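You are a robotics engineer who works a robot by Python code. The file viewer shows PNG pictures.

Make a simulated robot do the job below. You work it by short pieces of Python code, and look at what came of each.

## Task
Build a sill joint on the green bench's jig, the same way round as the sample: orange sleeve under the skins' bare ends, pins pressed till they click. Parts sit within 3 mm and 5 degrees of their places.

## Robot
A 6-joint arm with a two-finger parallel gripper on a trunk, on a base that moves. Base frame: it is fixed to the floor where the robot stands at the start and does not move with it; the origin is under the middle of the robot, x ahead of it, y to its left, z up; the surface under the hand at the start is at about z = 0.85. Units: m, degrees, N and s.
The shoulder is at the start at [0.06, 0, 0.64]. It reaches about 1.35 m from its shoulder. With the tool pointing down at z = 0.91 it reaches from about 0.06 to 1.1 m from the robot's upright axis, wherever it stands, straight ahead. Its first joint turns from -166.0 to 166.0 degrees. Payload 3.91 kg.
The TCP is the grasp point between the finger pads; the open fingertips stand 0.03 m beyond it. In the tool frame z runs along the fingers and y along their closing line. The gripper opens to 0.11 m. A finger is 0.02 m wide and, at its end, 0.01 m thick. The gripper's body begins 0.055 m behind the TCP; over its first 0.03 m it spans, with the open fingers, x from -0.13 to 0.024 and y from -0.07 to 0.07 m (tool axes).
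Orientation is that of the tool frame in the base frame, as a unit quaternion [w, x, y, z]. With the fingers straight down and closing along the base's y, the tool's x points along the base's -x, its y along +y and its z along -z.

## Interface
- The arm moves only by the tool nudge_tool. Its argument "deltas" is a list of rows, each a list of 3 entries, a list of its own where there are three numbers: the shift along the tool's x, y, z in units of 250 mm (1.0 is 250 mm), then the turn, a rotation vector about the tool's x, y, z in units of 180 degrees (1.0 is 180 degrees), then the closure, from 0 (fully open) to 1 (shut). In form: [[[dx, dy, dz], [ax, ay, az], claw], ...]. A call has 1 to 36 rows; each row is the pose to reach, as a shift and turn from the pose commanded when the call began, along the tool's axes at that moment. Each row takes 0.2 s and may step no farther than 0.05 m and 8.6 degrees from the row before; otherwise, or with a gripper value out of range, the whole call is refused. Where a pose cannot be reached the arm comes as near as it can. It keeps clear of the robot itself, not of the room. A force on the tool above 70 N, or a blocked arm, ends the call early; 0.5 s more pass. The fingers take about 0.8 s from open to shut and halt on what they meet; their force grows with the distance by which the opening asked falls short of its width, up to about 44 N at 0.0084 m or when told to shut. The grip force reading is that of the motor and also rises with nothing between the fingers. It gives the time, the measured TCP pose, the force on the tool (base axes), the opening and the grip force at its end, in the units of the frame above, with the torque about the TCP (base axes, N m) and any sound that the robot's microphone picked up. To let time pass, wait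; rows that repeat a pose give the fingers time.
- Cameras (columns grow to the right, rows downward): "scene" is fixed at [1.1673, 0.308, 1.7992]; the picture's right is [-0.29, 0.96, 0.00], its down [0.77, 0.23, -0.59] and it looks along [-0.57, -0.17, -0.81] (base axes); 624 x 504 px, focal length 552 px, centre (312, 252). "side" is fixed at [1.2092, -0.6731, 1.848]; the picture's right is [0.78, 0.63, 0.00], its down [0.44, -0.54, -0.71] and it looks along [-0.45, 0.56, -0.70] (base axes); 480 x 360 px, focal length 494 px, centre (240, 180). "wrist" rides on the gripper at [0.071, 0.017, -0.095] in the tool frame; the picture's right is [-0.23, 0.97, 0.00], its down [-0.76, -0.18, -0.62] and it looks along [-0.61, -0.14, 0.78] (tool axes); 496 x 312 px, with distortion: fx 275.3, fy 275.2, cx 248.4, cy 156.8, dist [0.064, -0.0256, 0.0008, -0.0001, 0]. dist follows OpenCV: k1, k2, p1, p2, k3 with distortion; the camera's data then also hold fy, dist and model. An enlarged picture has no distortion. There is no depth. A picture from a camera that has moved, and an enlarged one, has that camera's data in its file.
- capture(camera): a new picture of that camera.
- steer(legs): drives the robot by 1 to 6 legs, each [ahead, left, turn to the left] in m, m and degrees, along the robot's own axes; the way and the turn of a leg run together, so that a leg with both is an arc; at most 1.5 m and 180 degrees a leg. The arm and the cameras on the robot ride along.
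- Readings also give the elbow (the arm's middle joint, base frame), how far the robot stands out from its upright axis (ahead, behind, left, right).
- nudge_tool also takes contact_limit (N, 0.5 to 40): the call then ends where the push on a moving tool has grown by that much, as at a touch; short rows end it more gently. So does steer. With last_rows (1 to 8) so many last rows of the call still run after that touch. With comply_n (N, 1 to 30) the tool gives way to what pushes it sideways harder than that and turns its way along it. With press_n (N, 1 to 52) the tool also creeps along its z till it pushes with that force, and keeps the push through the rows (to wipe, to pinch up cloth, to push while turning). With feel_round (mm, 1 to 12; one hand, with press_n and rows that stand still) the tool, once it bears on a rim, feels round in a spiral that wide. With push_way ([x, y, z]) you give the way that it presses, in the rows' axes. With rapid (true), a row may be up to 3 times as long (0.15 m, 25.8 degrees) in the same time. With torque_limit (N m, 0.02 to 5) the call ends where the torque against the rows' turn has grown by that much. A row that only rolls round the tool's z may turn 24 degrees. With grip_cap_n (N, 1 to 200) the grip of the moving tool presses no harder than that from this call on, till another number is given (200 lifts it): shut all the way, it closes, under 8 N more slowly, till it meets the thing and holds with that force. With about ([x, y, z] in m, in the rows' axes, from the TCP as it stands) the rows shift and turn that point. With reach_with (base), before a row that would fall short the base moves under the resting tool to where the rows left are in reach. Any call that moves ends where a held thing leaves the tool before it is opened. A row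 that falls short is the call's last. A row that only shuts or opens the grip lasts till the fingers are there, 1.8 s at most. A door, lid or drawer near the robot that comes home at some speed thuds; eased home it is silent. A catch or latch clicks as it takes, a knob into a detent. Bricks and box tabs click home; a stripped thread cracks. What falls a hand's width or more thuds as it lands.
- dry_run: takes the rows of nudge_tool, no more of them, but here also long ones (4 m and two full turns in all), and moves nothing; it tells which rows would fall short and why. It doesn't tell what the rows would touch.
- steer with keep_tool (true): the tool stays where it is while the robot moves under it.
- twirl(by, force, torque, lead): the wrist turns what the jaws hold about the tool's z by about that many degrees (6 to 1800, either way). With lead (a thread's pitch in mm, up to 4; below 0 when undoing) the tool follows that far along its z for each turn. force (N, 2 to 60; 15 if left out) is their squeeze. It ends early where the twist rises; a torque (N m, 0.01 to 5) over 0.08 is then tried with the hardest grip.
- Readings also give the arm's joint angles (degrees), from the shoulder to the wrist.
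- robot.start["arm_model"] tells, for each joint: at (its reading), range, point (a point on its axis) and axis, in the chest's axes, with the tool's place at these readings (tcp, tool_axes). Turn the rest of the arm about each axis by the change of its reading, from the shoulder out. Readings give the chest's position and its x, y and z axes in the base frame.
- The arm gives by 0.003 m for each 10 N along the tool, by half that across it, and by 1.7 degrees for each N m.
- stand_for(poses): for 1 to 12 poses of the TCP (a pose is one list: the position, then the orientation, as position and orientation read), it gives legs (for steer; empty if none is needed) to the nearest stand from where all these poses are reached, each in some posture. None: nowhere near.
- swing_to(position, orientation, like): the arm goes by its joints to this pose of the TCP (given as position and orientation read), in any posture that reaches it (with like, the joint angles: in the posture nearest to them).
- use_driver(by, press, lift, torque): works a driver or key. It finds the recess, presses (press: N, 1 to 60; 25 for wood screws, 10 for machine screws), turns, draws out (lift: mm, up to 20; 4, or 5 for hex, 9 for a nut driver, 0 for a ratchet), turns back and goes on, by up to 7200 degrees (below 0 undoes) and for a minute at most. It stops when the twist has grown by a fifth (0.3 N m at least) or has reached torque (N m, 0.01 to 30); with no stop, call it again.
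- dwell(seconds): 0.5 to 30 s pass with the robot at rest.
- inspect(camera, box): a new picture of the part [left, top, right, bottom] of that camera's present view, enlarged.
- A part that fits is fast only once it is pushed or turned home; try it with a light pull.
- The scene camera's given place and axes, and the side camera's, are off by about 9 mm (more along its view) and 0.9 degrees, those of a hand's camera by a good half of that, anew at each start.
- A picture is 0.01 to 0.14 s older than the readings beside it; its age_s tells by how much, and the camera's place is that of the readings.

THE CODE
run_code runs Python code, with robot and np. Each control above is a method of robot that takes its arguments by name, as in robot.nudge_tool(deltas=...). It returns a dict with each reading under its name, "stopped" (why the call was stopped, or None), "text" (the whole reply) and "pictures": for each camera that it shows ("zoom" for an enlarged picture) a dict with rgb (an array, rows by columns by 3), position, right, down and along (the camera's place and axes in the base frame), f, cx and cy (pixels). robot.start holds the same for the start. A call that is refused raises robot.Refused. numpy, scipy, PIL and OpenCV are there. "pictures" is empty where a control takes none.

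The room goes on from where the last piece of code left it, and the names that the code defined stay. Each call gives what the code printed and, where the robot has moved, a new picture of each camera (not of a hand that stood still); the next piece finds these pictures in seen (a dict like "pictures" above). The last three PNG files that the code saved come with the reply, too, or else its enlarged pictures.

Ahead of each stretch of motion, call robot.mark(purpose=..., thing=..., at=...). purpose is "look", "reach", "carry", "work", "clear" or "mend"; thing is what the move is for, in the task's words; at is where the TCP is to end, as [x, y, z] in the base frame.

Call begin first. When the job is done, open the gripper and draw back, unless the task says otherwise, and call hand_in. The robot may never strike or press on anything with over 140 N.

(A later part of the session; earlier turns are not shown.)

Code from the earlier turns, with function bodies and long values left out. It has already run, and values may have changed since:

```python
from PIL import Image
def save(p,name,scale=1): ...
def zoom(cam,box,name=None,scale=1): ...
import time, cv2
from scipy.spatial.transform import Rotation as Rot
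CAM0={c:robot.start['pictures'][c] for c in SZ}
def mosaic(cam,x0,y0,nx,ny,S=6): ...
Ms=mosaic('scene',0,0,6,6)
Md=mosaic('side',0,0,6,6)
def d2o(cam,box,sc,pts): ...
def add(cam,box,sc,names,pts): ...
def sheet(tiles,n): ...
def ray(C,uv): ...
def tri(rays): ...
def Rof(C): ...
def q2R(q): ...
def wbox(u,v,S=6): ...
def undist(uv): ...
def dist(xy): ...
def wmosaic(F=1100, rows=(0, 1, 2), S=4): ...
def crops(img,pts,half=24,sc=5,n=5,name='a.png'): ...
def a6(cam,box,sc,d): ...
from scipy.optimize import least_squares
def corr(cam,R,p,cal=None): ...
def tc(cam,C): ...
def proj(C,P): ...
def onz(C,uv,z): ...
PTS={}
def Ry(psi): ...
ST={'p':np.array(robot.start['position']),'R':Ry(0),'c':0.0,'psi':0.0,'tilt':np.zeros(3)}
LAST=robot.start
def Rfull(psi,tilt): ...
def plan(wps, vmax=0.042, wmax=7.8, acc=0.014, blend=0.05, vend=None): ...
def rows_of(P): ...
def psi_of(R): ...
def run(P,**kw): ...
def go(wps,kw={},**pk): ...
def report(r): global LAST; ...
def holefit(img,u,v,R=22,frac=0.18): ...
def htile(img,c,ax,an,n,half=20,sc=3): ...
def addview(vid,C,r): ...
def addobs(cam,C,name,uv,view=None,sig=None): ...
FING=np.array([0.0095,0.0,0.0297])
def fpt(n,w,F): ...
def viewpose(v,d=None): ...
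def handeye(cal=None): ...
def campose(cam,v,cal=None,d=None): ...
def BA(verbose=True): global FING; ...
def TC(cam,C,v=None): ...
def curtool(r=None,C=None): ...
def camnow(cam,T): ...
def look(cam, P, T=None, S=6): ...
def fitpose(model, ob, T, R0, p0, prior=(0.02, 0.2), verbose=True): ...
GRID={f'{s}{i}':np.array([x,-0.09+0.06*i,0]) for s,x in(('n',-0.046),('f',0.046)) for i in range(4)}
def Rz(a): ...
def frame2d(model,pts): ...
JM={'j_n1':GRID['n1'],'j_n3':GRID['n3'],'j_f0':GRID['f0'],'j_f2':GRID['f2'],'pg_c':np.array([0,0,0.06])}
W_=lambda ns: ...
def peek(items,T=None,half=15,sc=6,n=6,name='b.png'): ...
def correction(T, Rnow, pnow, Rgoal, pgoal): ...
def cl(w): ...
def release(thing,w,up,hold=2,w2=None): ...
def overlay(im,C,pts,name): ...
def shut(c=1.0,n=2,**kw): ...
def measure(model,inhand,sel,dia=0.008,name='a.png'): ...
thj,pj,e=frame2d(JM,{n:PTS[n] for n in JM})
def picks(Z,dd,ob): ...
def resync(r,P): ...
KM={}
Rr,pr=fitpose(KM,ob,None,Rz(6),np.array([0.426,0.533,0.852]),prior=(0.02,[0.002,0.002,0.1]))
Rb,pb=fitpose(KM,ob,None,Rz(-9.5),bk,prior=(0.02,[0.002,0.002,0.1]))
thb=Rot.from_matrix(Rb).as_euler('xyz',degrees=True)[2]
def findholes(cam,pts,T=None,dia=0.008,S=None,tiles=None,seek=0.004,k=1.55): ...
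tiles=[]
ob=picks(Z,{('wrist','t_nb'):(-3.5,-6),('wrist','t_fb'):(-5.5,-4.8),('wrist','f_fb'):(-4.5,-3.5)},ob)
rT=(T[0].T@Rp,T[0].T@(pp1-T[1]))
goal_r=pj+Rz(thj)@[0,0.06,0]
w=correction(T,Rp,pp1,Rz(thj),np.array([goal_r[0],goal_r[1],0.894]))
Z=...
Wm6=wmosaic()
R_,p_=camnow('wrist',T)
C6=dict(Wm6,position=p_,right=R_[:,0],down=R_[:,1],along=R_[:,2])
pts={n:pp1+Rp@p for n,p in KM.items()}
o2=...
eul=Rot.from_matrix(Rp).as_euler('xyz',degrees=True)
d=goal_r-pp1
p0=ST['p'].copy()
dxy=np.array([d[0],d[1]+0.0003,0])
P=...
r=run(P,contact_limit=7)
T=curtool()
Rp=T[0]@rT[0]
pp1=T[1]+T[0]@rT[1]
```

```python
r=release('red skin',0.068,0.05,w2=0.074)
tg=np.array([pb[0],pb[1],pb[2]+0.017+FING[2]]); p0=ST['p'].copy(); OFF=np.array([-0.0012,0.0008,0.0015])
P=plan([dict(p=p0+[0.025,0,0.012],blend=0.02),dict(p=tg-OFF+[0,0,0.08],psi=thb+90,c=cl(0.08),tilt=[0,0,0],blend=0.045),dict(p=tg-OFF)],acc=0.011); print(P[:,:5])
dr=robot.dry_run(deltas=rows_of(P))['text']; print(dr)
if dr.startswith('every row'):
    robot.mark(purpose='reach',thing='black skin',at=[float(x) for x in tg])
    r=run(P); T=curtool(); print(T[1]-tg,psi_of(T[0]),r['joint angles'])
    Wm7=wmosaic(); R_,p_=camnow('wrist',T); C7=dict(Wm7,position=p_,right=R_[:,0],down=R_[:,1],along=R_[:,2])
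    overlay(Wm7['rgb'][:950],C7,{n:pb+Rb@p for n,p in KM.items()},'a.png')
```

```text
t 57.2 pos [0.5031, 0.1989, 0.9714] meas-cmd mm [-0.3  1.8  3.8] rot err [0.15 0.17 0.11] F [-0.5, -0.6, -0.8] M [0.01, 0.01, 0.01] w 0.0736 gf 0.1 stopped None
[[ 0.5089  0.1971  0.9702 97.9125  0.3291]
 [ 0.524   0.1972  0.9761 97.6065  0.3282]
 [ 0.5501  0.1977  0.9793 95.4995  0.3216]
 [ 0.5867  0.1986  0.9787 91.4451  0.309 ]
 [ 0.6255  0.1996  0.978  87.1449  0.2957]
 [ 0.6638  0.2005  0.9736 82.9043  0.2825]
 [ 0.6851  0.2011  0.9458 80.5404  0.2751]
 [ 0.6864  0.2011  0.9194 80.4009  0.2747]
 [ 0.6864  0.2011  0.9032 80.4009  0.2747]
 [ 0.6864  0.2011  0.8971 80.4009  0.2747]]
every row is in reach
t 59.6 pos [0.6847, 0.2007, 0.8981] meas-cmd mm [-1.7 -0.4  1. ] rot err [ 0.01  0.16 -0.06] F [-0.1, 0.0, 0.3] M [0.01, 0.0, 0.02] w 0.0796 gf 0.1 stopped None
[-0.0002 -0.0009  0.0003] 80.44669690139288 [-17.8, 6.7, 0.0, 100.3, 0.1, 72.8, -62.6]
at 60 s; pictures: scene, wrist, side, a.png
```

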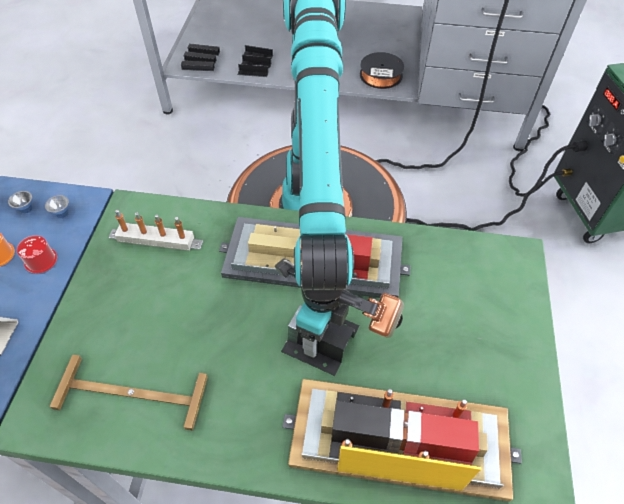

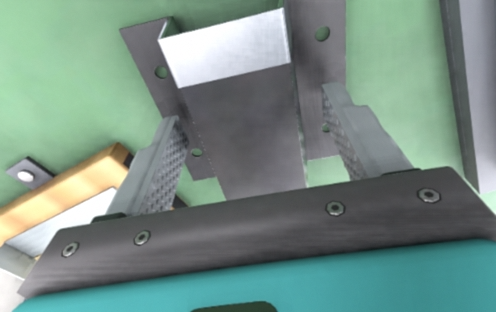

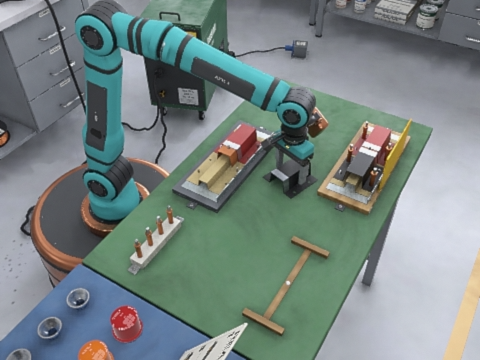

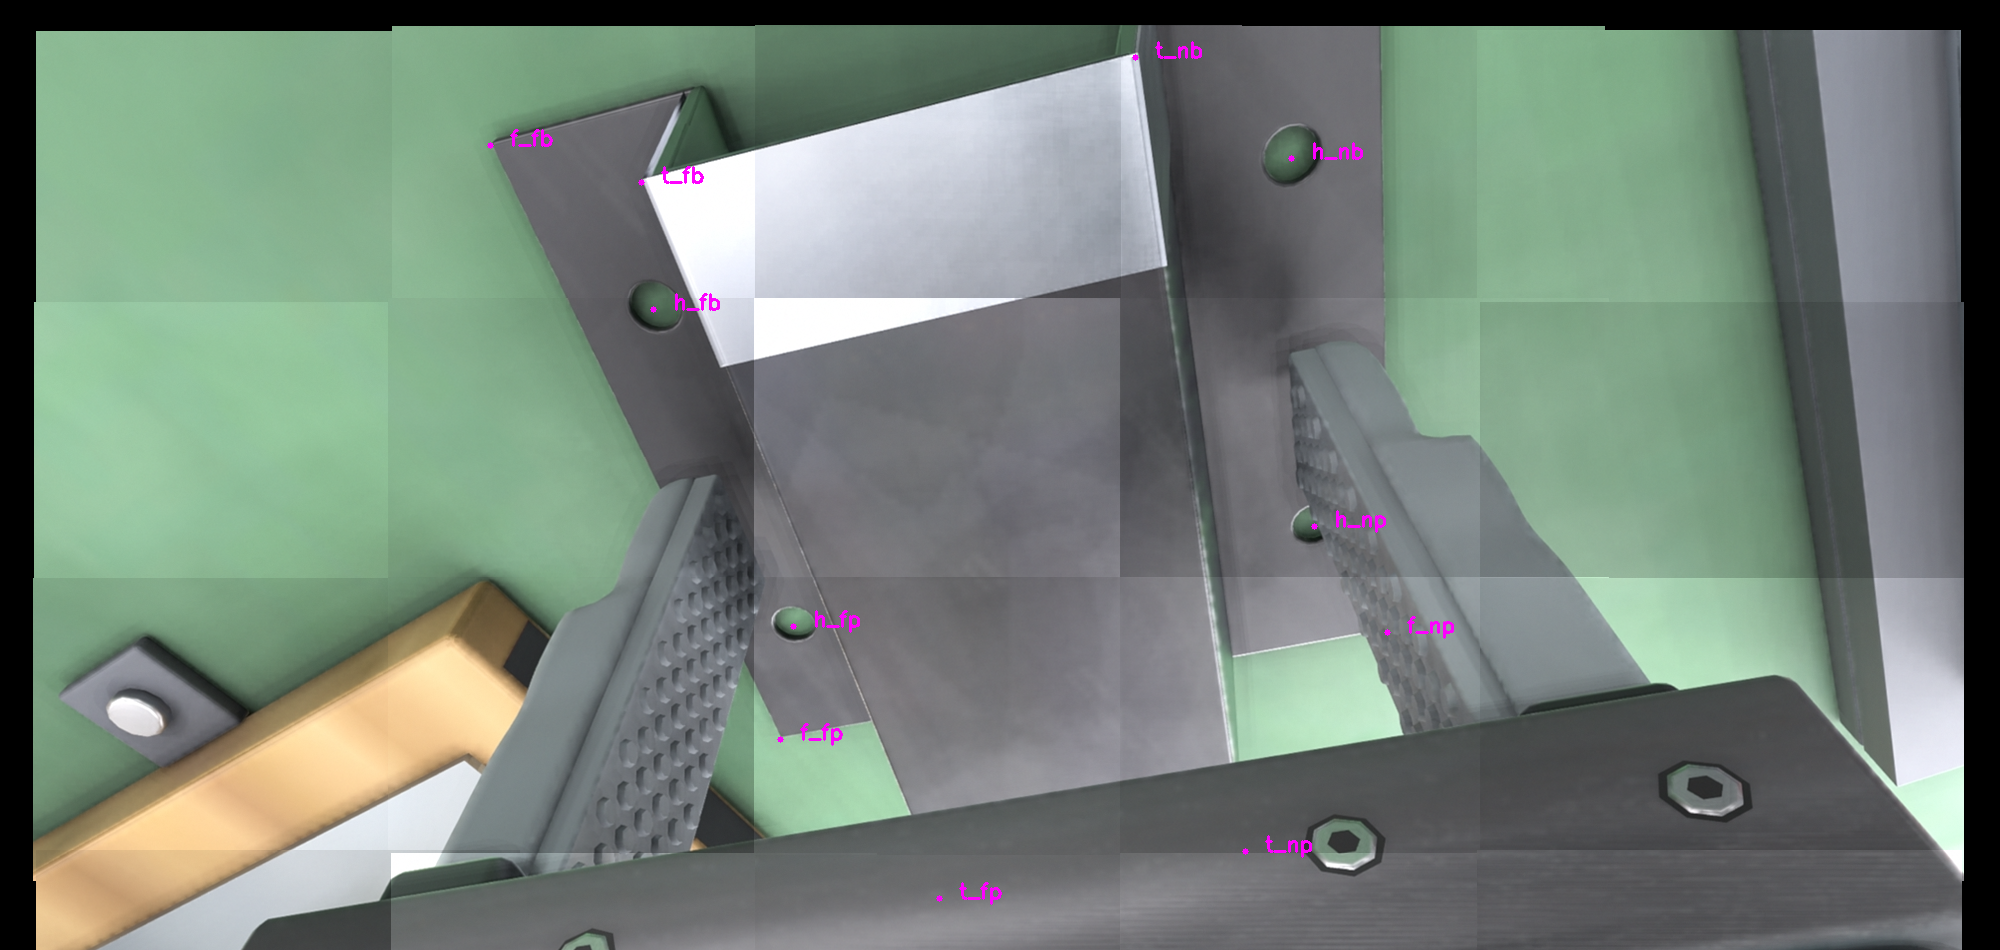

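```python
r=shut()
T=curtool(); tiles=[]
ob={'wrist':findholes('wrist',{n:pb+Rb@KM[n] for n in('h_nb','h_fb')},T,tiles=tiles,dia=0.0085,k=1.15,seek=0.002)}; Image.fromarray(sheet(tiles,2)).save('a.png')
Z=peek([('wrist',n,pb+Rb@KM[n]) for n in('t_nb','t_fb','f_fb')],T,n=3,half=30,sc=4)
```

```text
t 60.6 pos [0.6848, 0.2003, 0.8978] meas-cmd mm [-1.6 -0.8  0.7] rot err [ 0.03  0.32 -0.06] F [-1.0, 0.0, -0.1] M [0.11, -0.1, 0.04] w 0.0541 gf 43.6 stopped None
{'mean force': [-0.37, 0.02, 0.35]}
at 61 s; pictures: scene, wrist, side, a.png, t1.png, b.png
```

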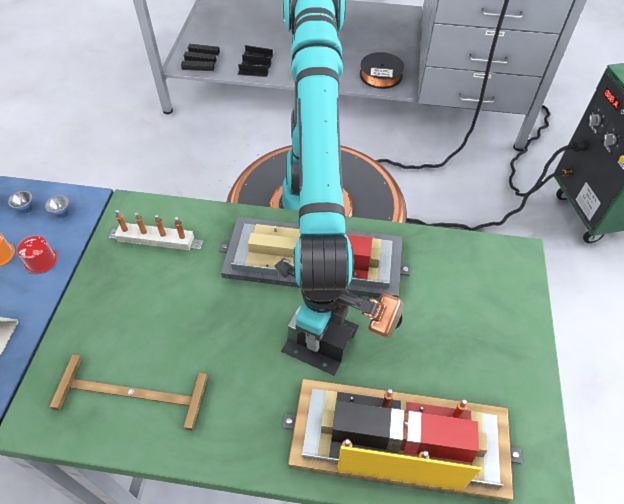

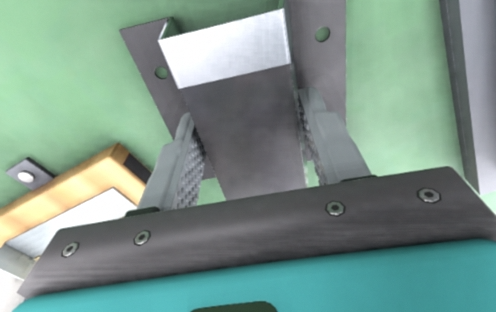

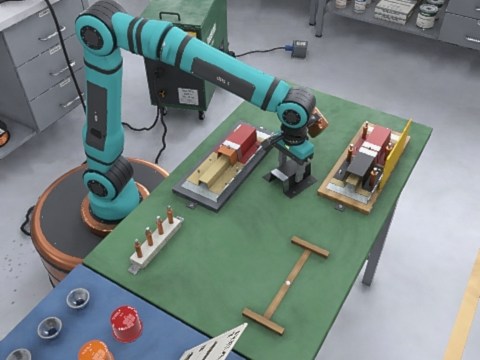

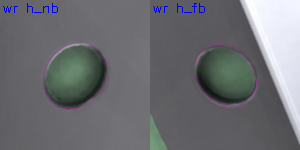

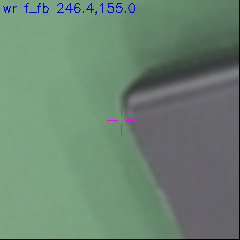

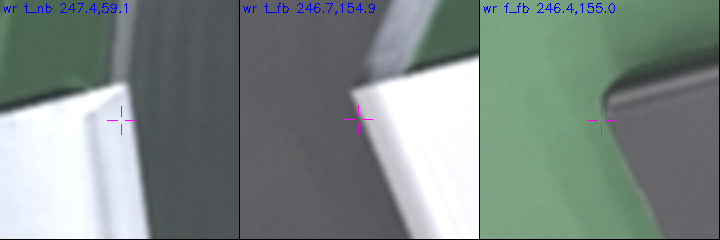

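```python
ob=picks(Z,{('wrist','t_nb'):(0,-9.3),('wrist','t_fb'):(-0.5,-7.3),('wrist','f_fb'):(0,-4)},ob)
Rp,pp1=fitpose(KM,ob,T,Rb,pb,prior=(0.003,[0.003,0.003,0.1])); eul=Rot.from_matrix(Rp).as_euler('xyz',degrees=True); print(pp1,eul,T[0].T@(pp1-T[1]))
bT=(T[0].T@Rp,T[0].T@(pp1-T[1]))
goal_b=pj+Rz(thj)@[0,-0.06,0]
dpsi=(thj-180)-eul[2]; Rt_end=Rz(dpsi)@T[0]
tcp=np.array([goal_b[0],goal_b[1],0.894])-Rt_end@bT[1]
w=dict(p=tcp-np.array([-0.0015,0.0,0.001]),psi=ST['psi']+dpsi); print(w)
p0=ST['p'].copy()
P=plan([dict(p=p0+[0,0,0.105],psi=ST['psi']-8,blend=0.05),dict(w,p=w['p']+[0,0,0.062],blend=0.035),w],acc=0.012,wmax=8.3); print(len(P)); print(P[:,:4])
dr=robot.dry_run(deltas=rows_of(P))['text']; print(dr)
if dr.startswith('every row'):
    robot.mark(purpose='carry',thing='black skin',at=[float(goal_b[0]),float(goal_b[1]),0.92])
    r=run(P)
    T=curtool(); Rp=T[0]@bT[0]; pp1=T[1]+T[0]@bT[1]; print(pp1,Rot.from_matrix(Rp).as_euler('xyz',degrees=True),goal_b)
    Z=peek([(c,n,pp1+Rp@KM[n]) for c,ns in(('scene',('h_nb','h_np','f_nb','f_np','t_nb','t_np')),('side',('h_np','h_nb','t_np','t_fp','f_np','f_fp'))) for n in ns],T,n=6,half=20,sc=5)
    Wm8=wmosaic(); R_,p_=camnow('wrist',T); C8=dict(Wm8,position=p_,right=R_[:,0],down=R_[:,1],along=R_[:,2])
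    pts={n:pp1+Rp@p for n,p in KM.items()}; pts.update({n:PTS[n] for n in JM if n[0]=='p'}); overlay(Wm8['rgb'][:950],C8,pts,'a.png')
```

```text
resid [('wr', 'h_nb', [0.1, -0.0]), ('wr', 'h_fb', [0.2, 0.9]), ('wr', 't_nb', [-0.3, -0.0]), ('wr', 't_fb', [0.2, -0.0]), ('wr', 'f_fb', [-0.2, -0.7])]
sd [0.08 0.07 0.19 0.09 0.08 0.07]
[0.685  0.2015 0.8514] [-0.0455 -0.0199 -9.5068] [-0.001   0.      0.0472]
{'p': array([0.5194, 0.0791, 0.9402]), 'psi': np.float64(-82.3503379213074)}
26
[[  0.6864   0.2011   0.904   79.8761]
 [  0.6864   0.2011   0.9223  78.4767]
 [  0.6864   0.2011   0.9522  76.2021]
 [  0.6835   0.199    0.9906  70.5748]
 [  0.6758   0.1934   1.0021  62.6349]
 [  0.6673   0.1871   1.0021  54.6949]
 [  0.6587   0.1809   1.0021  46.7549]
 [  0.6501   0.1746   1.0021  38.815 ]
 [  0.6416   0.1684   1.0021  30.875 ]
 [  0.633    0.1621   1.0021  22.935 ]
 [  0.6244   0.1558   1.0021  14.9951]
 [  0.6159   0.1496   1.0021   7.0551]
 [  0.6073   0.1433   1.0021  -0.8849]
 [  0.5987   0.137    1.0021  -8.8249]
 [  0.5902   0.1308   1.0021 -16.7648]
 [  0.5816   0.1245   1.0021 -24.7048]
 [  0.5731   0.1183   1.0022 -32.6448]
 [  0.5645   0.112    1.0022 -40.5847]
 [  0.5559   0.1057   1.0022 -48.5247]
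 [  0.5474   0.0995   1.0022 -56.4647]
 [  0.5388   0.0932   1.0022 -64.4046]
 [  0.5302   0.0869   1.0022 -72.3446]
 [  0.5217   0.0807   0.995  -80.2846]
 [  0.5194   0.0791   0.9655 -82.3503]
 [  0.5194   0.0791   0.9471 -82.3503]
 [  0.5194   0.0791   0.9402 -82.3503]]
every row is in reach
t 66.2 pos [0.5182, 0.0788, 0.9434] meas-cmd mm [-1.2 -0.3  3.2] rot err [-0.09  0.08  0.22] F [-0.1, -0.3, -3.5] M [-0.04, -0.01, -0.02] w 0.0541 gf 43.9 stopped None
[0.5187 0.0795 0.8962] [   0.0788   -0.2699 -172.1174] [0.5183 0.0782 0.8677]
at 66 s; pictures: scene, wrist, side, t1.png, b.png, a.png
```

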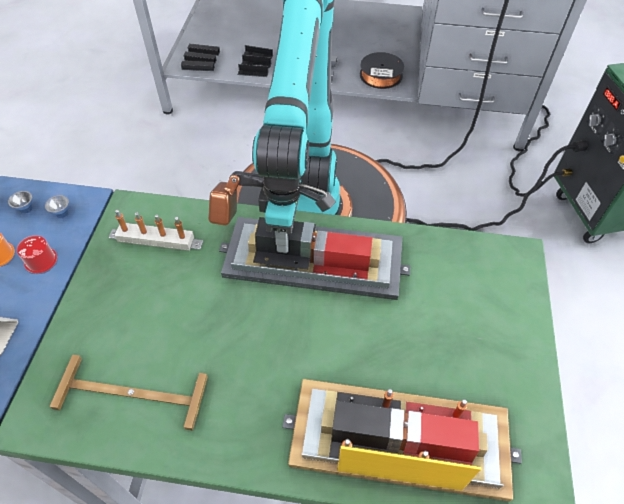

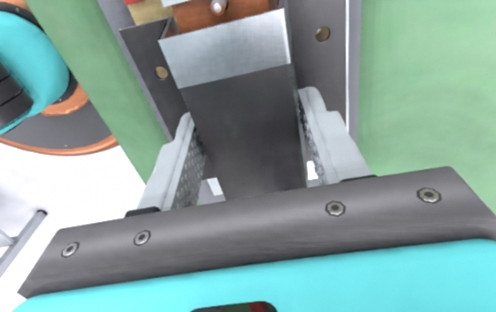

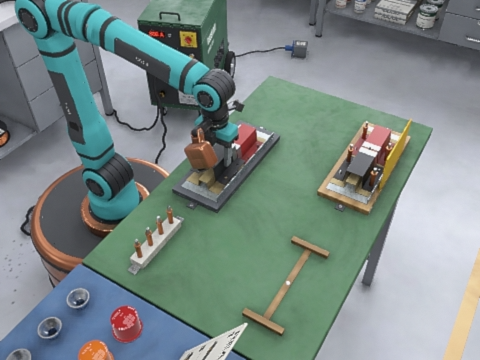

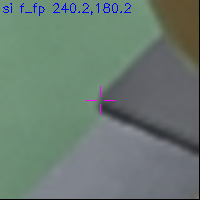

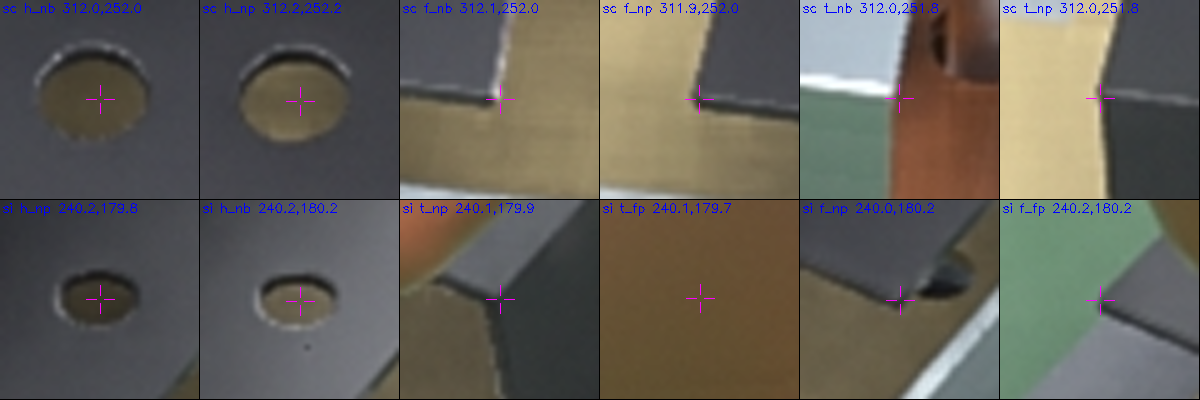

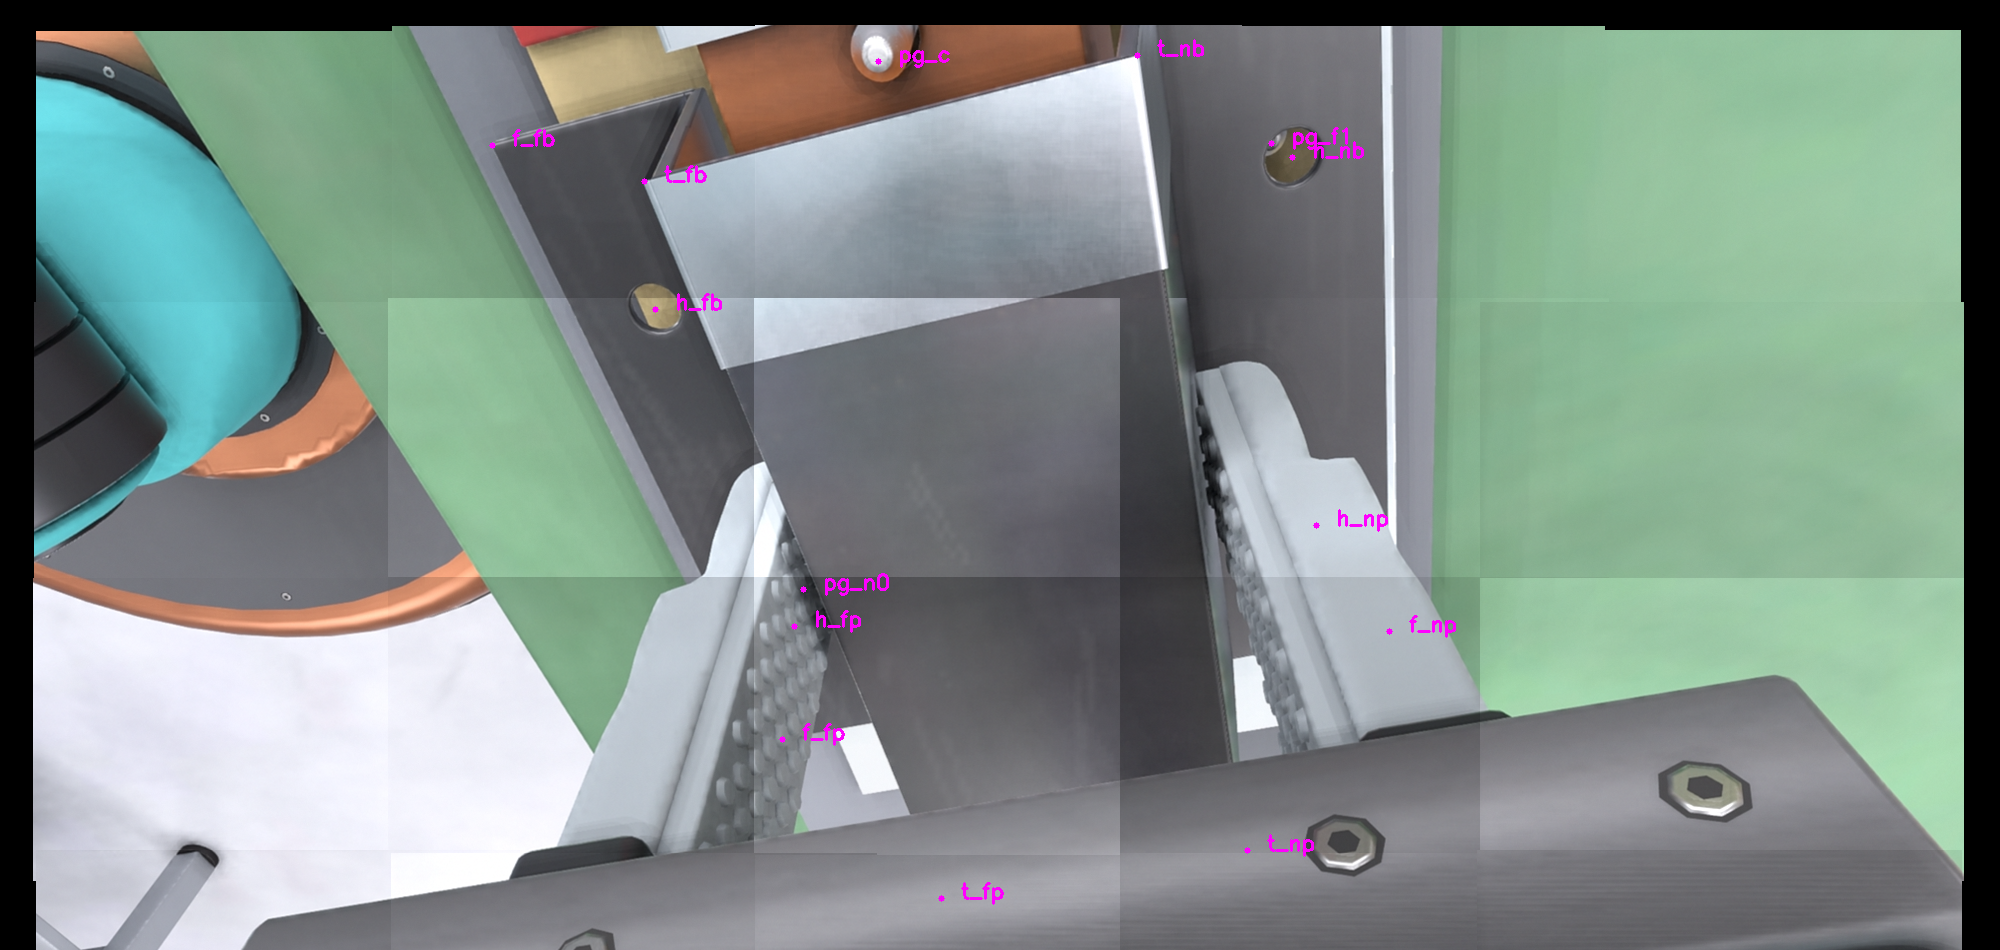

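```python
o2=picks(Z,{('scene','h_nb'):(-1.4,-1.2),('scene','h_np'):(-1,-1.2),('scene','f_nb'):(-0.3,-0.4),('scene','f_np'):(-1.4,-1.2),('scene','t_nb'):(-0.8,-0.6),('scene','t_np'):(-0.8,-1.2),('side','h_np'):(-0.4,-0.2),('side','h_nb'):(-0.8,-0.2),('side','t_np'):(-0.8,-0.4),('side','f_np'):(-0.4,-0.4),('side','f_fp'):(-1,-0.4)},{})
Rp,pp1=fitpose(KM,o2,T,Rp,pp1,prior=(0.002,0.003)); eul=Rot.from_matrix(Rp).as_euler('xyz',degrees=True); print(pp1,eul)
d=goal_b-pp1; p0=ST['p'].copy(); dxy=np.array([d[0],d[1]-0.0002,0]); print(dxy)
P=plan([dict(p=p0+dxy+[0,0,-0.004],blend=0.001),dict(p=p0+dxy+[0,0,0.872-pp1[2]])],vmax=0.004,acc=0.0025); print(P[:,:4])
r=run(P,contact_limit=7)
if r['stopped']: resync(r,P)
T=curtool(); Rp=T[0]@bT[0]; pp1=T[1]+T[0]@bT[1]; print(pp1,Rot.from_matrix(Rp).as_euler('xyz',degrees=True))
z=zoom('side',[185,130,265,190],'b.png',2); z=zoom('scene',[235,200,339,284],'a.png',1.5)
```

```text
resid [('sc', 'h_nb', [0.3, 0.2]), ('sc', 'h_np', [0.0, 0.1]), ('sc', 'f_nb', [-0.5, -0.4]), ('sc', 'f_np', [0.3, 0.1]), ('sc', 't_nb', [-0.0, -0.2]), ('sc', 't_np', [-0.1, 0.0]), ('si', 'h_np', [-0.2, -0.0]), ('si', 'h_nb', [0.2, 0.0]), ('si', 't_np', [0.1, 0.0]), ('si', 'f_np', [-0.2, 0.1]), ('si', 'f_fp', [0.3, 0.1])]
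sd [0.26 0.19 0.35 0.15 0.16 0.13]
[0.5187 0.0791 0.8965] [   0.1183   -0.2735 -172.1355]
[-0.0004 -0.0011  0.    ]
[[  0.5193   0.0787   0.9389 -82.3503]
 [  0.519    0.0779   0.9353 -82.3503]
 [  0.519    0.0779   0.9317 -82.3503]
 [  0.519    0.0779   0.928  -82.3503]
 [  0.519    0.0779   0.9244 -82.3503]
 [  0.519    0.0779   0.9207 -82.3503]
 [  0.519    0.0779   0.917  -82.3503]
 [  0.519    0.0779   0.9157 -82.3503]]
t 68.2 pos [0.5174, 0.0782, 0.9198] meas-cmd mm [-1.6  0.3  4.1] rot err [-0.08 -0.09  0.22] F [0.3, 0.6, 0.7] M [-0.13, -0.31, -0.08] w 0.0541 gf 43.7 stopped None
[0.5175 0.0782 0.8737] [   0.0712   -0.1349 -172.0421]
at 68 s; pictures: scene, wrist, side, b.png, a.png
```

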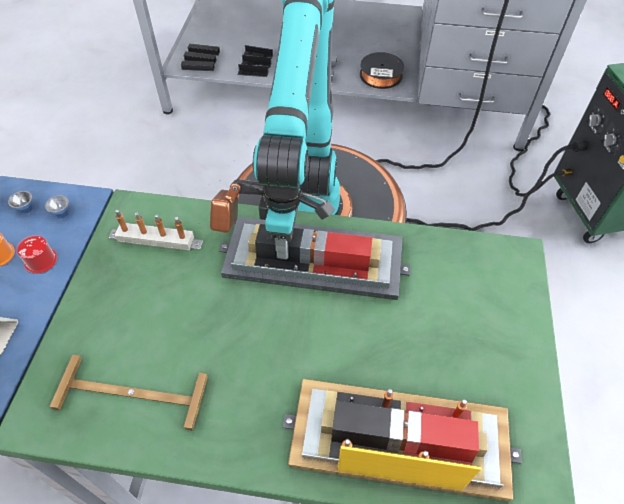

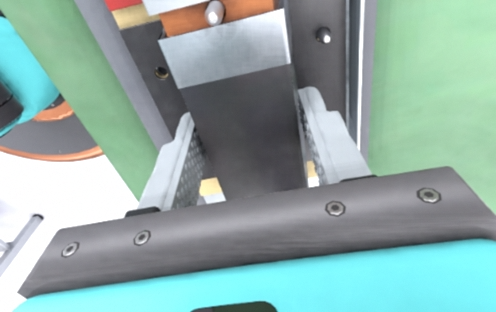

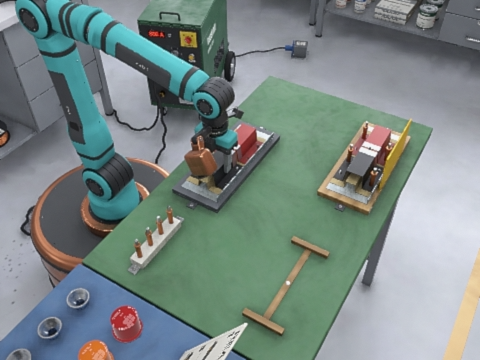

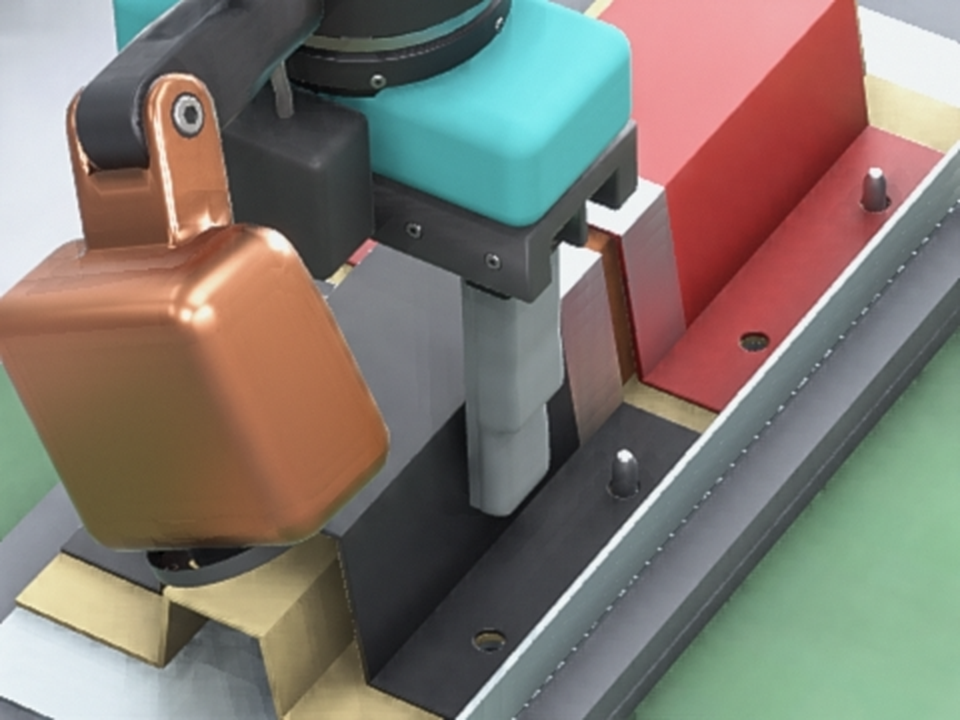

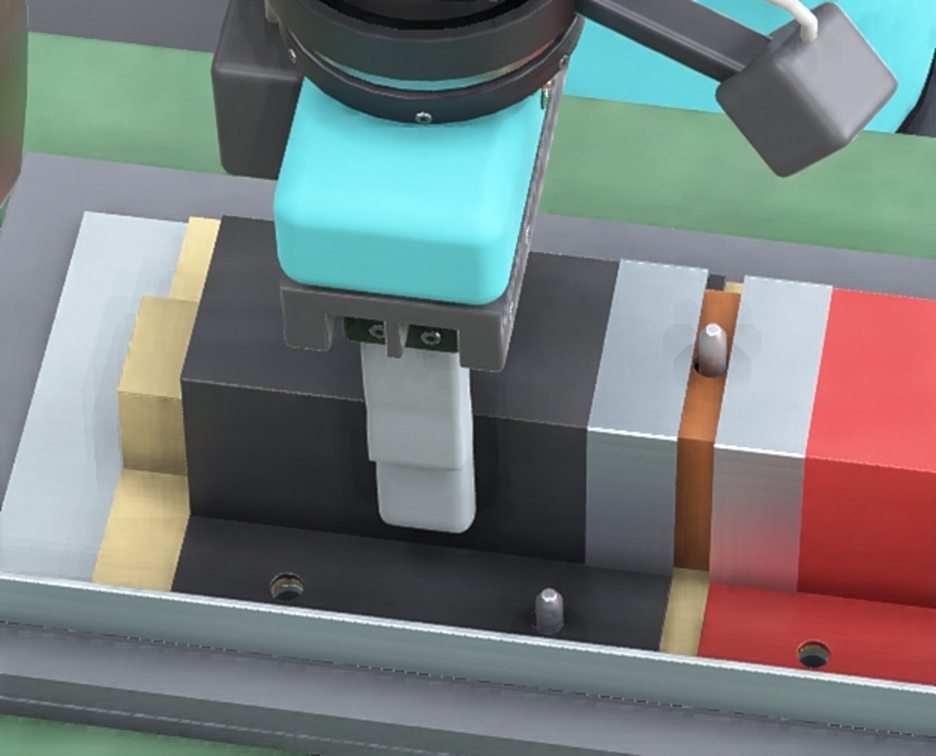

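```python
CS=TC('scene',CAM0['scene']); CD=TC('side',CAM0['side'])
for i in range(4): print(PTS['pin%d'%i])
# draw height scales along pin3 in the rack and a sample pin
def scale_img(M,C,p,zs,half=(60,110),sc=5):
    C6=dict(C,f=C['f']*6,cx=C['cx']*6,cy=C['cy']*6); u=proj(C6,[p[0],p[1],np.mean(zs)]); x0,y0=int(u[0])-half[0],int(u[1])-half[1]
    t=cv2.resize(M[y0:y0+2*half[1],x0:x0+2*half[0]],None,fx=sc,fy=sc,interpolation=cv2.INTER_CUBIC)
    for z in zs:
        q=(proj(C6,[p[0],p[1],z])-[x0,y0])*sc; cv2.circle(t,(int(q[0]),int(q[1])),2,(255,0,255),-1); cv2.putText(t,'%.3f'%z,(int(q[0])+130,int(q[1])+4),0,0.5,(0,0,255),1)
    for z,rad in RINGS:
        a=np.linspace(0,2*np.pi,40); q=(proj(C6,np.stack([p[0]+rad*np.cos(a),p[1]+rad*np.sin(a),z+0*a],1))-[x0,y0])*sc
        cv2.polylines(t,[q.astype(np.int32)],True,(0,255,255),1)
    return t
RINGS=[(0.8725,0.0065),(0.9185,0.0075)]
a=scale_img(Ms,CS,PTS['pin3'],np.arange(0.865,0.94,0.005),half=(50,80)); b=scale_img(Md,CD,PTS['pin3'],np.arange(0.865,0.94,0.005),half=(50,80))
Image.fromarray(np.hstack([a,b])).save('a.png')
s1=a6('scene',[285,375,405,485],1.5,{'n1':(778,110),'f0':(485,459),'pg':(514,158),'fl':(415,115)}); s1.update(a6('scene',[400,385,530,504],1.5,{'n3':(463,106),'f2':(217,435)}))
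s2=a6('side',[315,140,400,215],2,{'n1':(422,48),'f0':(649,277),'f2':(792,38),'pg':(318,298),'fl':(243,359)})
for n in s2:
    p,e=tri([ray(CS,np.array(s1[n])/6),ray(CD,np.array(s2[n])/6)]); print(n,p,e[0]*1000)
```

```text
[ 0.5648 -0.2664  0.9335]
[ 0.5593 -0.2248  0.9336]
[ 0.5535 -0.1831  0.9337]
[ 0.5479 -0.1416  0.9336]
n1 [0.788  0.3466 0.9359] 0.029831244929578195
f0 [0.8872 0.2997 0.9364] 0.25597573485996394
f2 [0.8709 0.4184 0.9359] 0.13936357326212506
pg [0.7962 0.2875 0.8833] 0.03184029426716698
fl [0.7886 0.2603 0.8742] 0.03280394993155771
at 68 s; pictures: a.png
```

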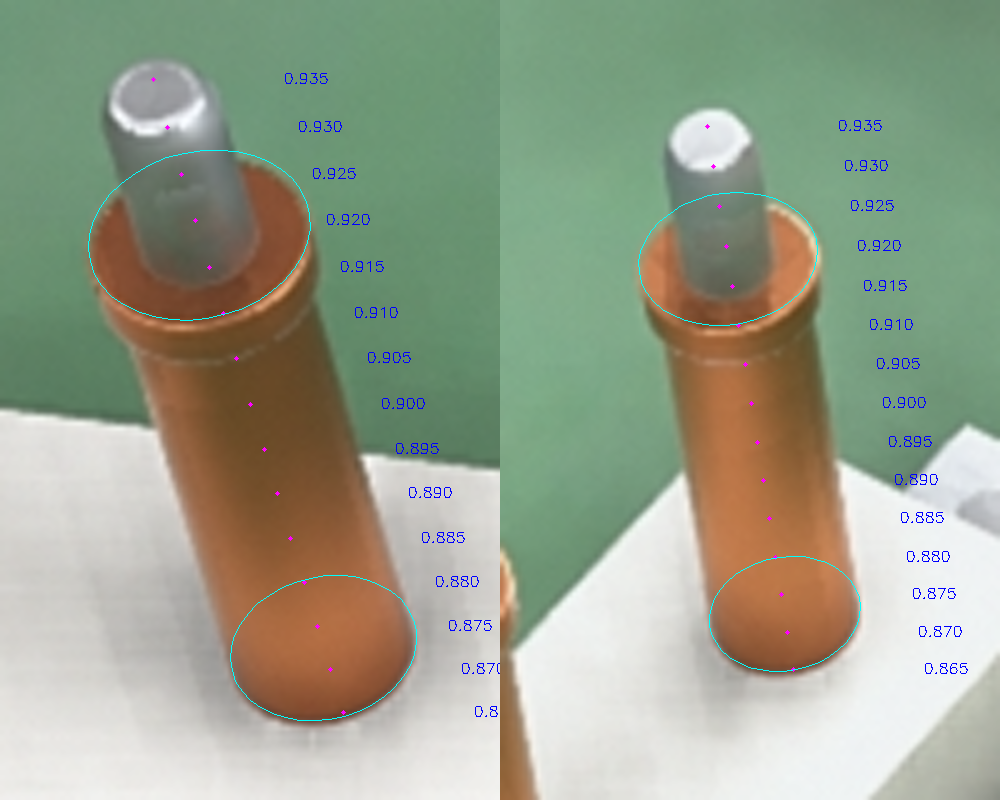

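```python
r=release('black skin',0.068,0.055,w2=0.072)
ZG=0.920  # TCP height for a pin in the rack
def reach_pin(i,via):
    pin=PTS['pin%d'%i]; tg=np.array([pin[0],pin[1],ZG])
    P=plan(via+[dict(p=tg-OFF+[0,0,0.075],psi=thj,c=cl(0.028),tilt=[0,0,0],blend=0.025),dict(p=tg-OFF)],acc=0.011)
    P[:,4]=np.where(np.linalg.norm(P[:,:2]-(tg-OFF)[:2],axis=1)<0.09,cl(0.028),P[:,4])
    dr=robot.dry_run(deltas=rows_of(P))['text']; print(len(P),dr); assert dr.startswith('every row')
    robot.mark(purpose='reach',thing='pin',at=[float(x) for x in tg])
    r=run(P); T=curtool(); print('off',T[1]-tg,psi_of(T[0])); return T
OFF=np.array([-0.0011,0.0003,0.0018]); p0=ST['p'].copy()
T=reach_pin(3,[dict(p=p0+[0.003,-0.025,0.018],psi=ST['psi']+8,blend=0.02)])
def pinview(T,top,name,S=2.5,rings=((0,0.003),(-0.016,0.0075),(-0.0615,0.0065)),axis=np.array([0,0,1.]),cam='wrist',ctr=-0.035,extra=(),sc=2):
    z=look(cam,top+ctr*axis,T,S=S); im=cv2.resize(z['rgb'],None,fx=sc,fy=sc,interpolation=cv2.INTER_CUBIC); a=np.linspace(0,2*np.pi,60)
    for dz,rad in rings:
        q=proj(z,top+dz*axis+np.stack([rad*np.cos(a),rad*np.sin(a),0*a],1))*sc; cv2.polylines(im,[(q*8).astype(np.int32)],True,(0,255,255),1,cv2.LINE_AA,3)
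    for p,rad in extra:
        q=proj(z,p+np.stack([rad*np.cos(a),rad*np.sin(a),0*a],1))*sc; cv2.polylines(im,[(q*8).astype(np.int32)],True,(255,0,255),1,cv2.LINE_AA,3)
    Image.fromarray(im).save(name); return z
z=pinview(T,PTS['pin3'],'a.png')
```

```text
t 71.0 pos [0.5147, 0.0777, 0.9742] meas-cmd mm [-4.3 -0.2  3.5] rot err [-0.16 -0.01  0.22] F [0.3, 0.1, 0.4] M [-0.02, 0.01, -0.01] w 0.0716 gf 0.1 stopped None
17 every row is in reach
t 74.9 pos [0.5483, -0.1428, 0.9223] meas-cmd mm [-0.7 -0.9  4.1] rot err [-0.02  0.34 -0.06] F [0.7, 0.7, -0.7] M [-0.01, -0.02, 0.01] w 0.0281 gf 0.1 stopped None
off [ 0.0001 -0.0007  0.002 ] 7.793465052372123
at 75 s; pictures: scene, wrist, side, a.png
```

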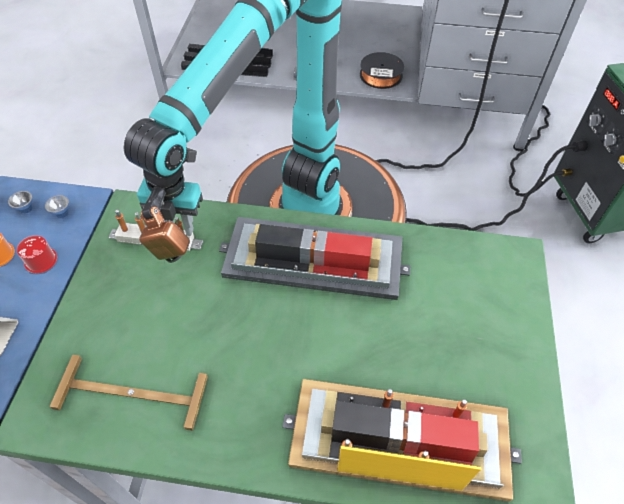

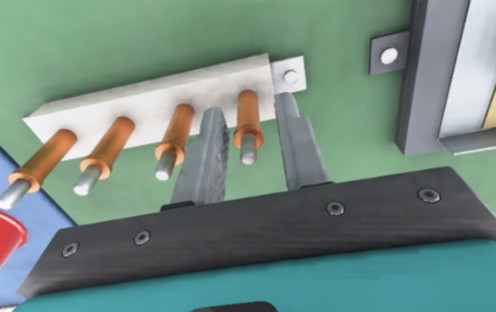

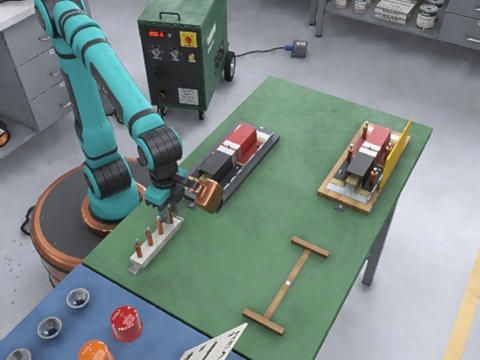

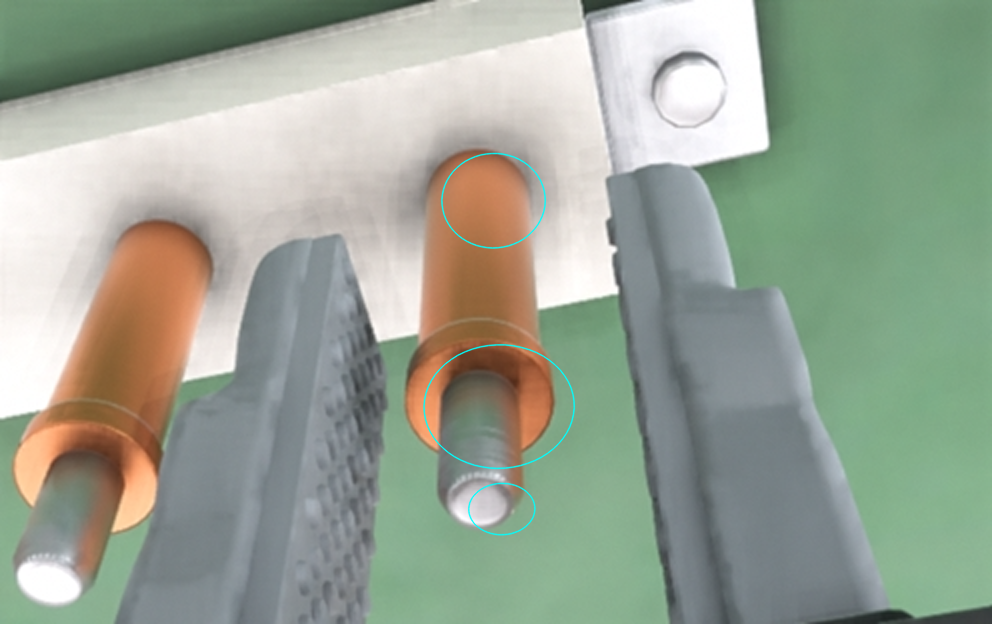

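```python
Z=peek([('wrist',n,PTS[n]) for n in('pin1','pin2','pin3','jb_0')],T,n=4,half=75,sc=2,name='a.png')
print(T[1],LAST['position'])
```

```text
[ 0.548  -0.1423  0.922 ] [0.5483, -0.1428, 0.9223]
at 75 s; pictures: t1.png, a.png
```

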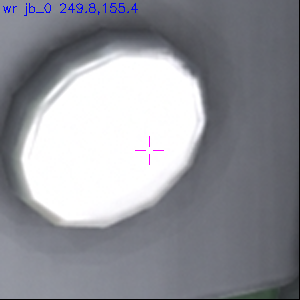

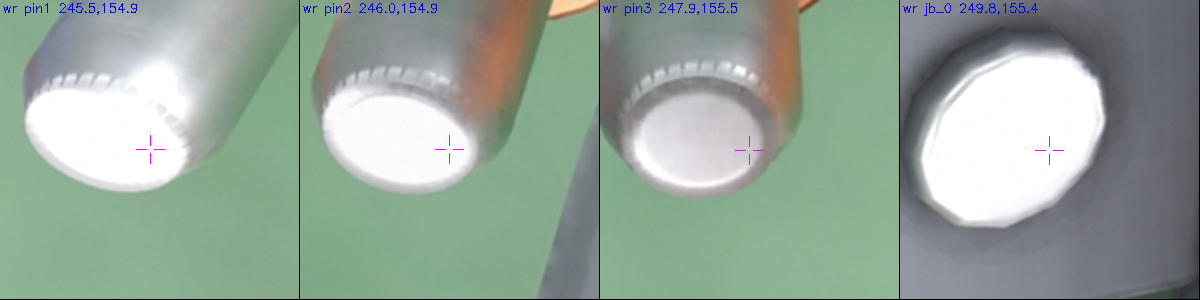

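```python
def locate(T,ob,pts,prior=(0.002,0.002)):
    Rh,ph=handeye()
    def res(x):
        R=Rot.from_rotvec(x[3:]).as_matrix()@T[0]; p=T[1]+x[:3]; r=[]
        for n,xy in ob.items():
            q=(R@Rh).T@(pts[n]-p-R@ph); r.append((q[:2]/q[2]-xy)/0.001)
        r.append(x/np.r_[[prior[0]]*3,[prior[1]]*3]); return np.concatenate(r)
    s=least_squares(res,np.zeros(6),x_scale=0.001); print('locate',(s.x[:3]*1000).round(1),np.degrees(s.x[3:]).round(2),s.fun[:-6].round(1))
    return Rot.from_rotvec(s.x[3:]).as_matrix()@T[0],T[1]+s.x[:3]
ob=picks(Z,{('wrist','pin1'):(-22.5,-5),('wrist','pin2'):(-24.5,-4),('wrist','pin3'):(-24.5,-6),('wrist','jb_0'):(-18.5,-5)},{})['wrist']
T2=locate(T,ob,PTS); rel=T2[0].T@(PTS['pin3']-T2[1]); print(rel)
def grip_pin(T2,i):
    d=PTS['pin%d'%i]-T2[1]; d[2]=0; yv=T2[0][:,1]; d=yv*(d@yv) if abs(d@T2[0][:,0])<0.002 else d
    if np.linalg.norm(d)<0.0005: d=d*0
    k1=np.r_[ST['p']+d,ST['psi'],cl(0.022),ST['tilt']]; k2=k1.copy(); k2[4]=1
    return run(np.array([k1,k2,k2]))
r=grip_pin(T2,3)
T=curtool()
z=pinview(T,T[1]+T[0]@[rel[0],0,rel[2]],'a.png')
```

```text
locate [0.5 1.9 0.3] [ 0.02 -0.01 -0.03] [-0.2  0.3  0.4 -0.6 -0.2  0.3  0.1  0.2]
[ 0.0008 -0.0011 -0.0114]
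t 76.3 pos [0.5497, -0.1421, 0.9226] meas-cmd mm [0.5 0.9 4.4] rot err [ 0.09  0.35 -0.06] F [0.2, 0.5, 0.8] M [0.04, -0.01, -0.02] w 0.0138 gf 44.2 stopped None
{'mean force': [-0.46, 1.1, 0.61]}
at 76 s; pictures: scene, wrist, side, a.png
```

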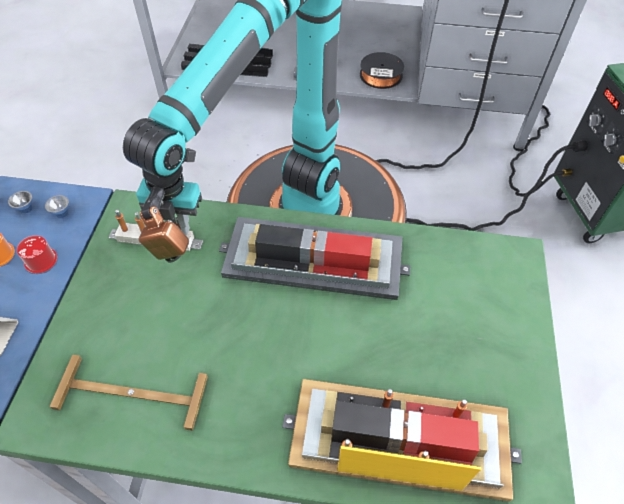

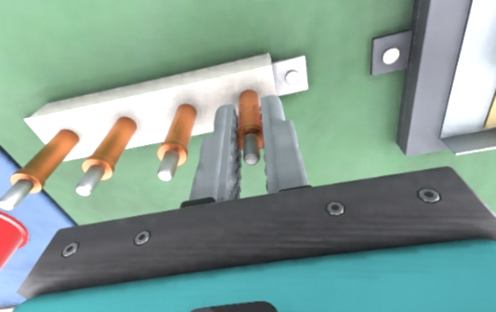

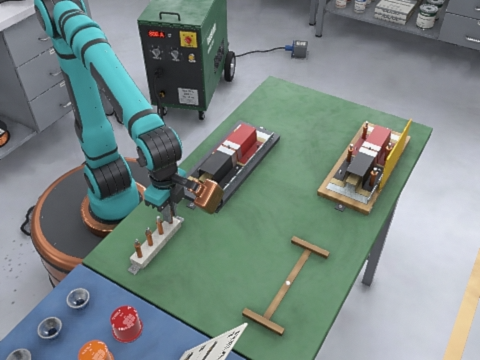

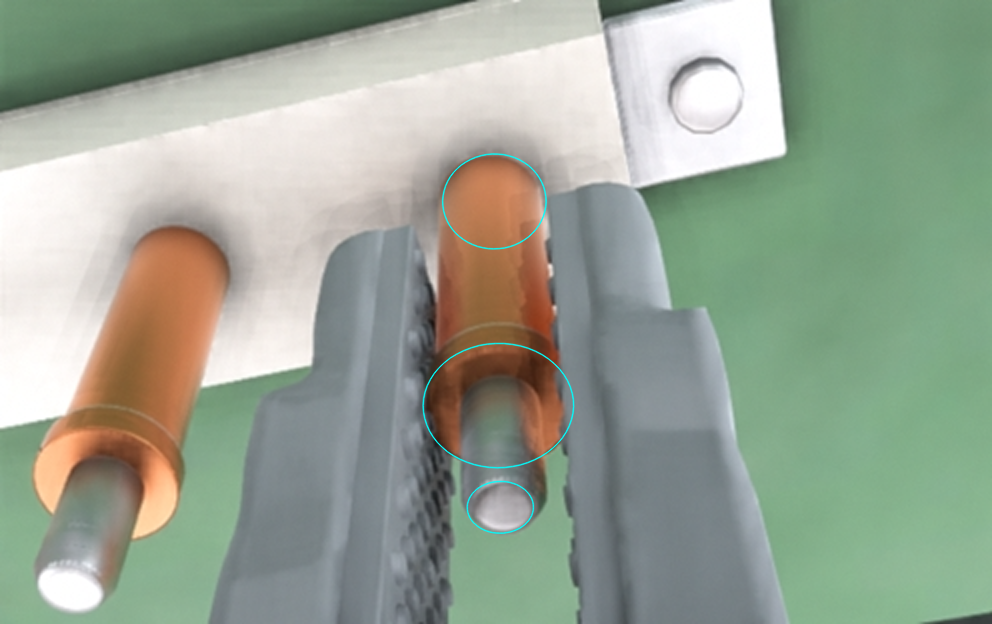

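```python
pinT=np.array([rel[0],0,rel[2]])
HOLE={n:pj+Rz(thj)@GRID[n]+[0,0,0.8735-pj[2]] for n in('n1','n3','f0','f2')}
def carry_pin(h,hover=0.030):
    base=pinT+[0,0,0.0615]; tcp=HOLE[h]+[0,0,hover]-Ry(thj)@base; p0=ST['p'].copy(); p1=tcp-OFF
    P=plan([dict(p=[p0[0],p0[1],1.018],blend=0.045),dict(p=[p1[0],p1[1],1.018],blend=0.035),dict(p=p1)],acc=0.01)
    dr=robot.dry_run(deltas=rows_of(P))['text']; print(len(P),dr); assert dr.startswith('every row')
    robot.mark(purpose='carry',thing='pin',at=[float(x) for x in tcp])
    r=run(P); T=curtool(); print('off',T[1]-tcp); return T
OFF=np.array([-0.0008,0.001,0.003])
T=carry_pin('n3')
top=T[1]+T[0]@pinT
z=pinview(T,top,'a.png',axis=-T[0][:,2],ctr=-0.06,extra=[(HOLE['n3'],0.00425)])
z=pinview(T,top,'b.png',axis=-T[0][:,2],ctr=-0.06,extra=[(HOLE['n3'],0.00425)],cam='side',S=6)
z=pinview(T,top,'c.png',axis=-T[0][:,2],ctr=-0.06,extra=[(HOLE['n3'],0.00425)],cam='scene',S=6,sc=1.5)
```

```text
17 every row is in reach
t 80.3 pos [0.4541, 0.2215, 0.9528] meas-cmd mm [0.  1.7 2.2] rot err [ 0.01 -0.11 -0.06] F [-0.2, -0.3, -0.8] M [-0.02, 0.01, 0.0] w 0.0138 gf 44.3 stopped None
off [ 0.0008  0.0011 -0.0007]
at 80 s; pictures: scene, wrist, side, a.png, b.png, c.png
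```

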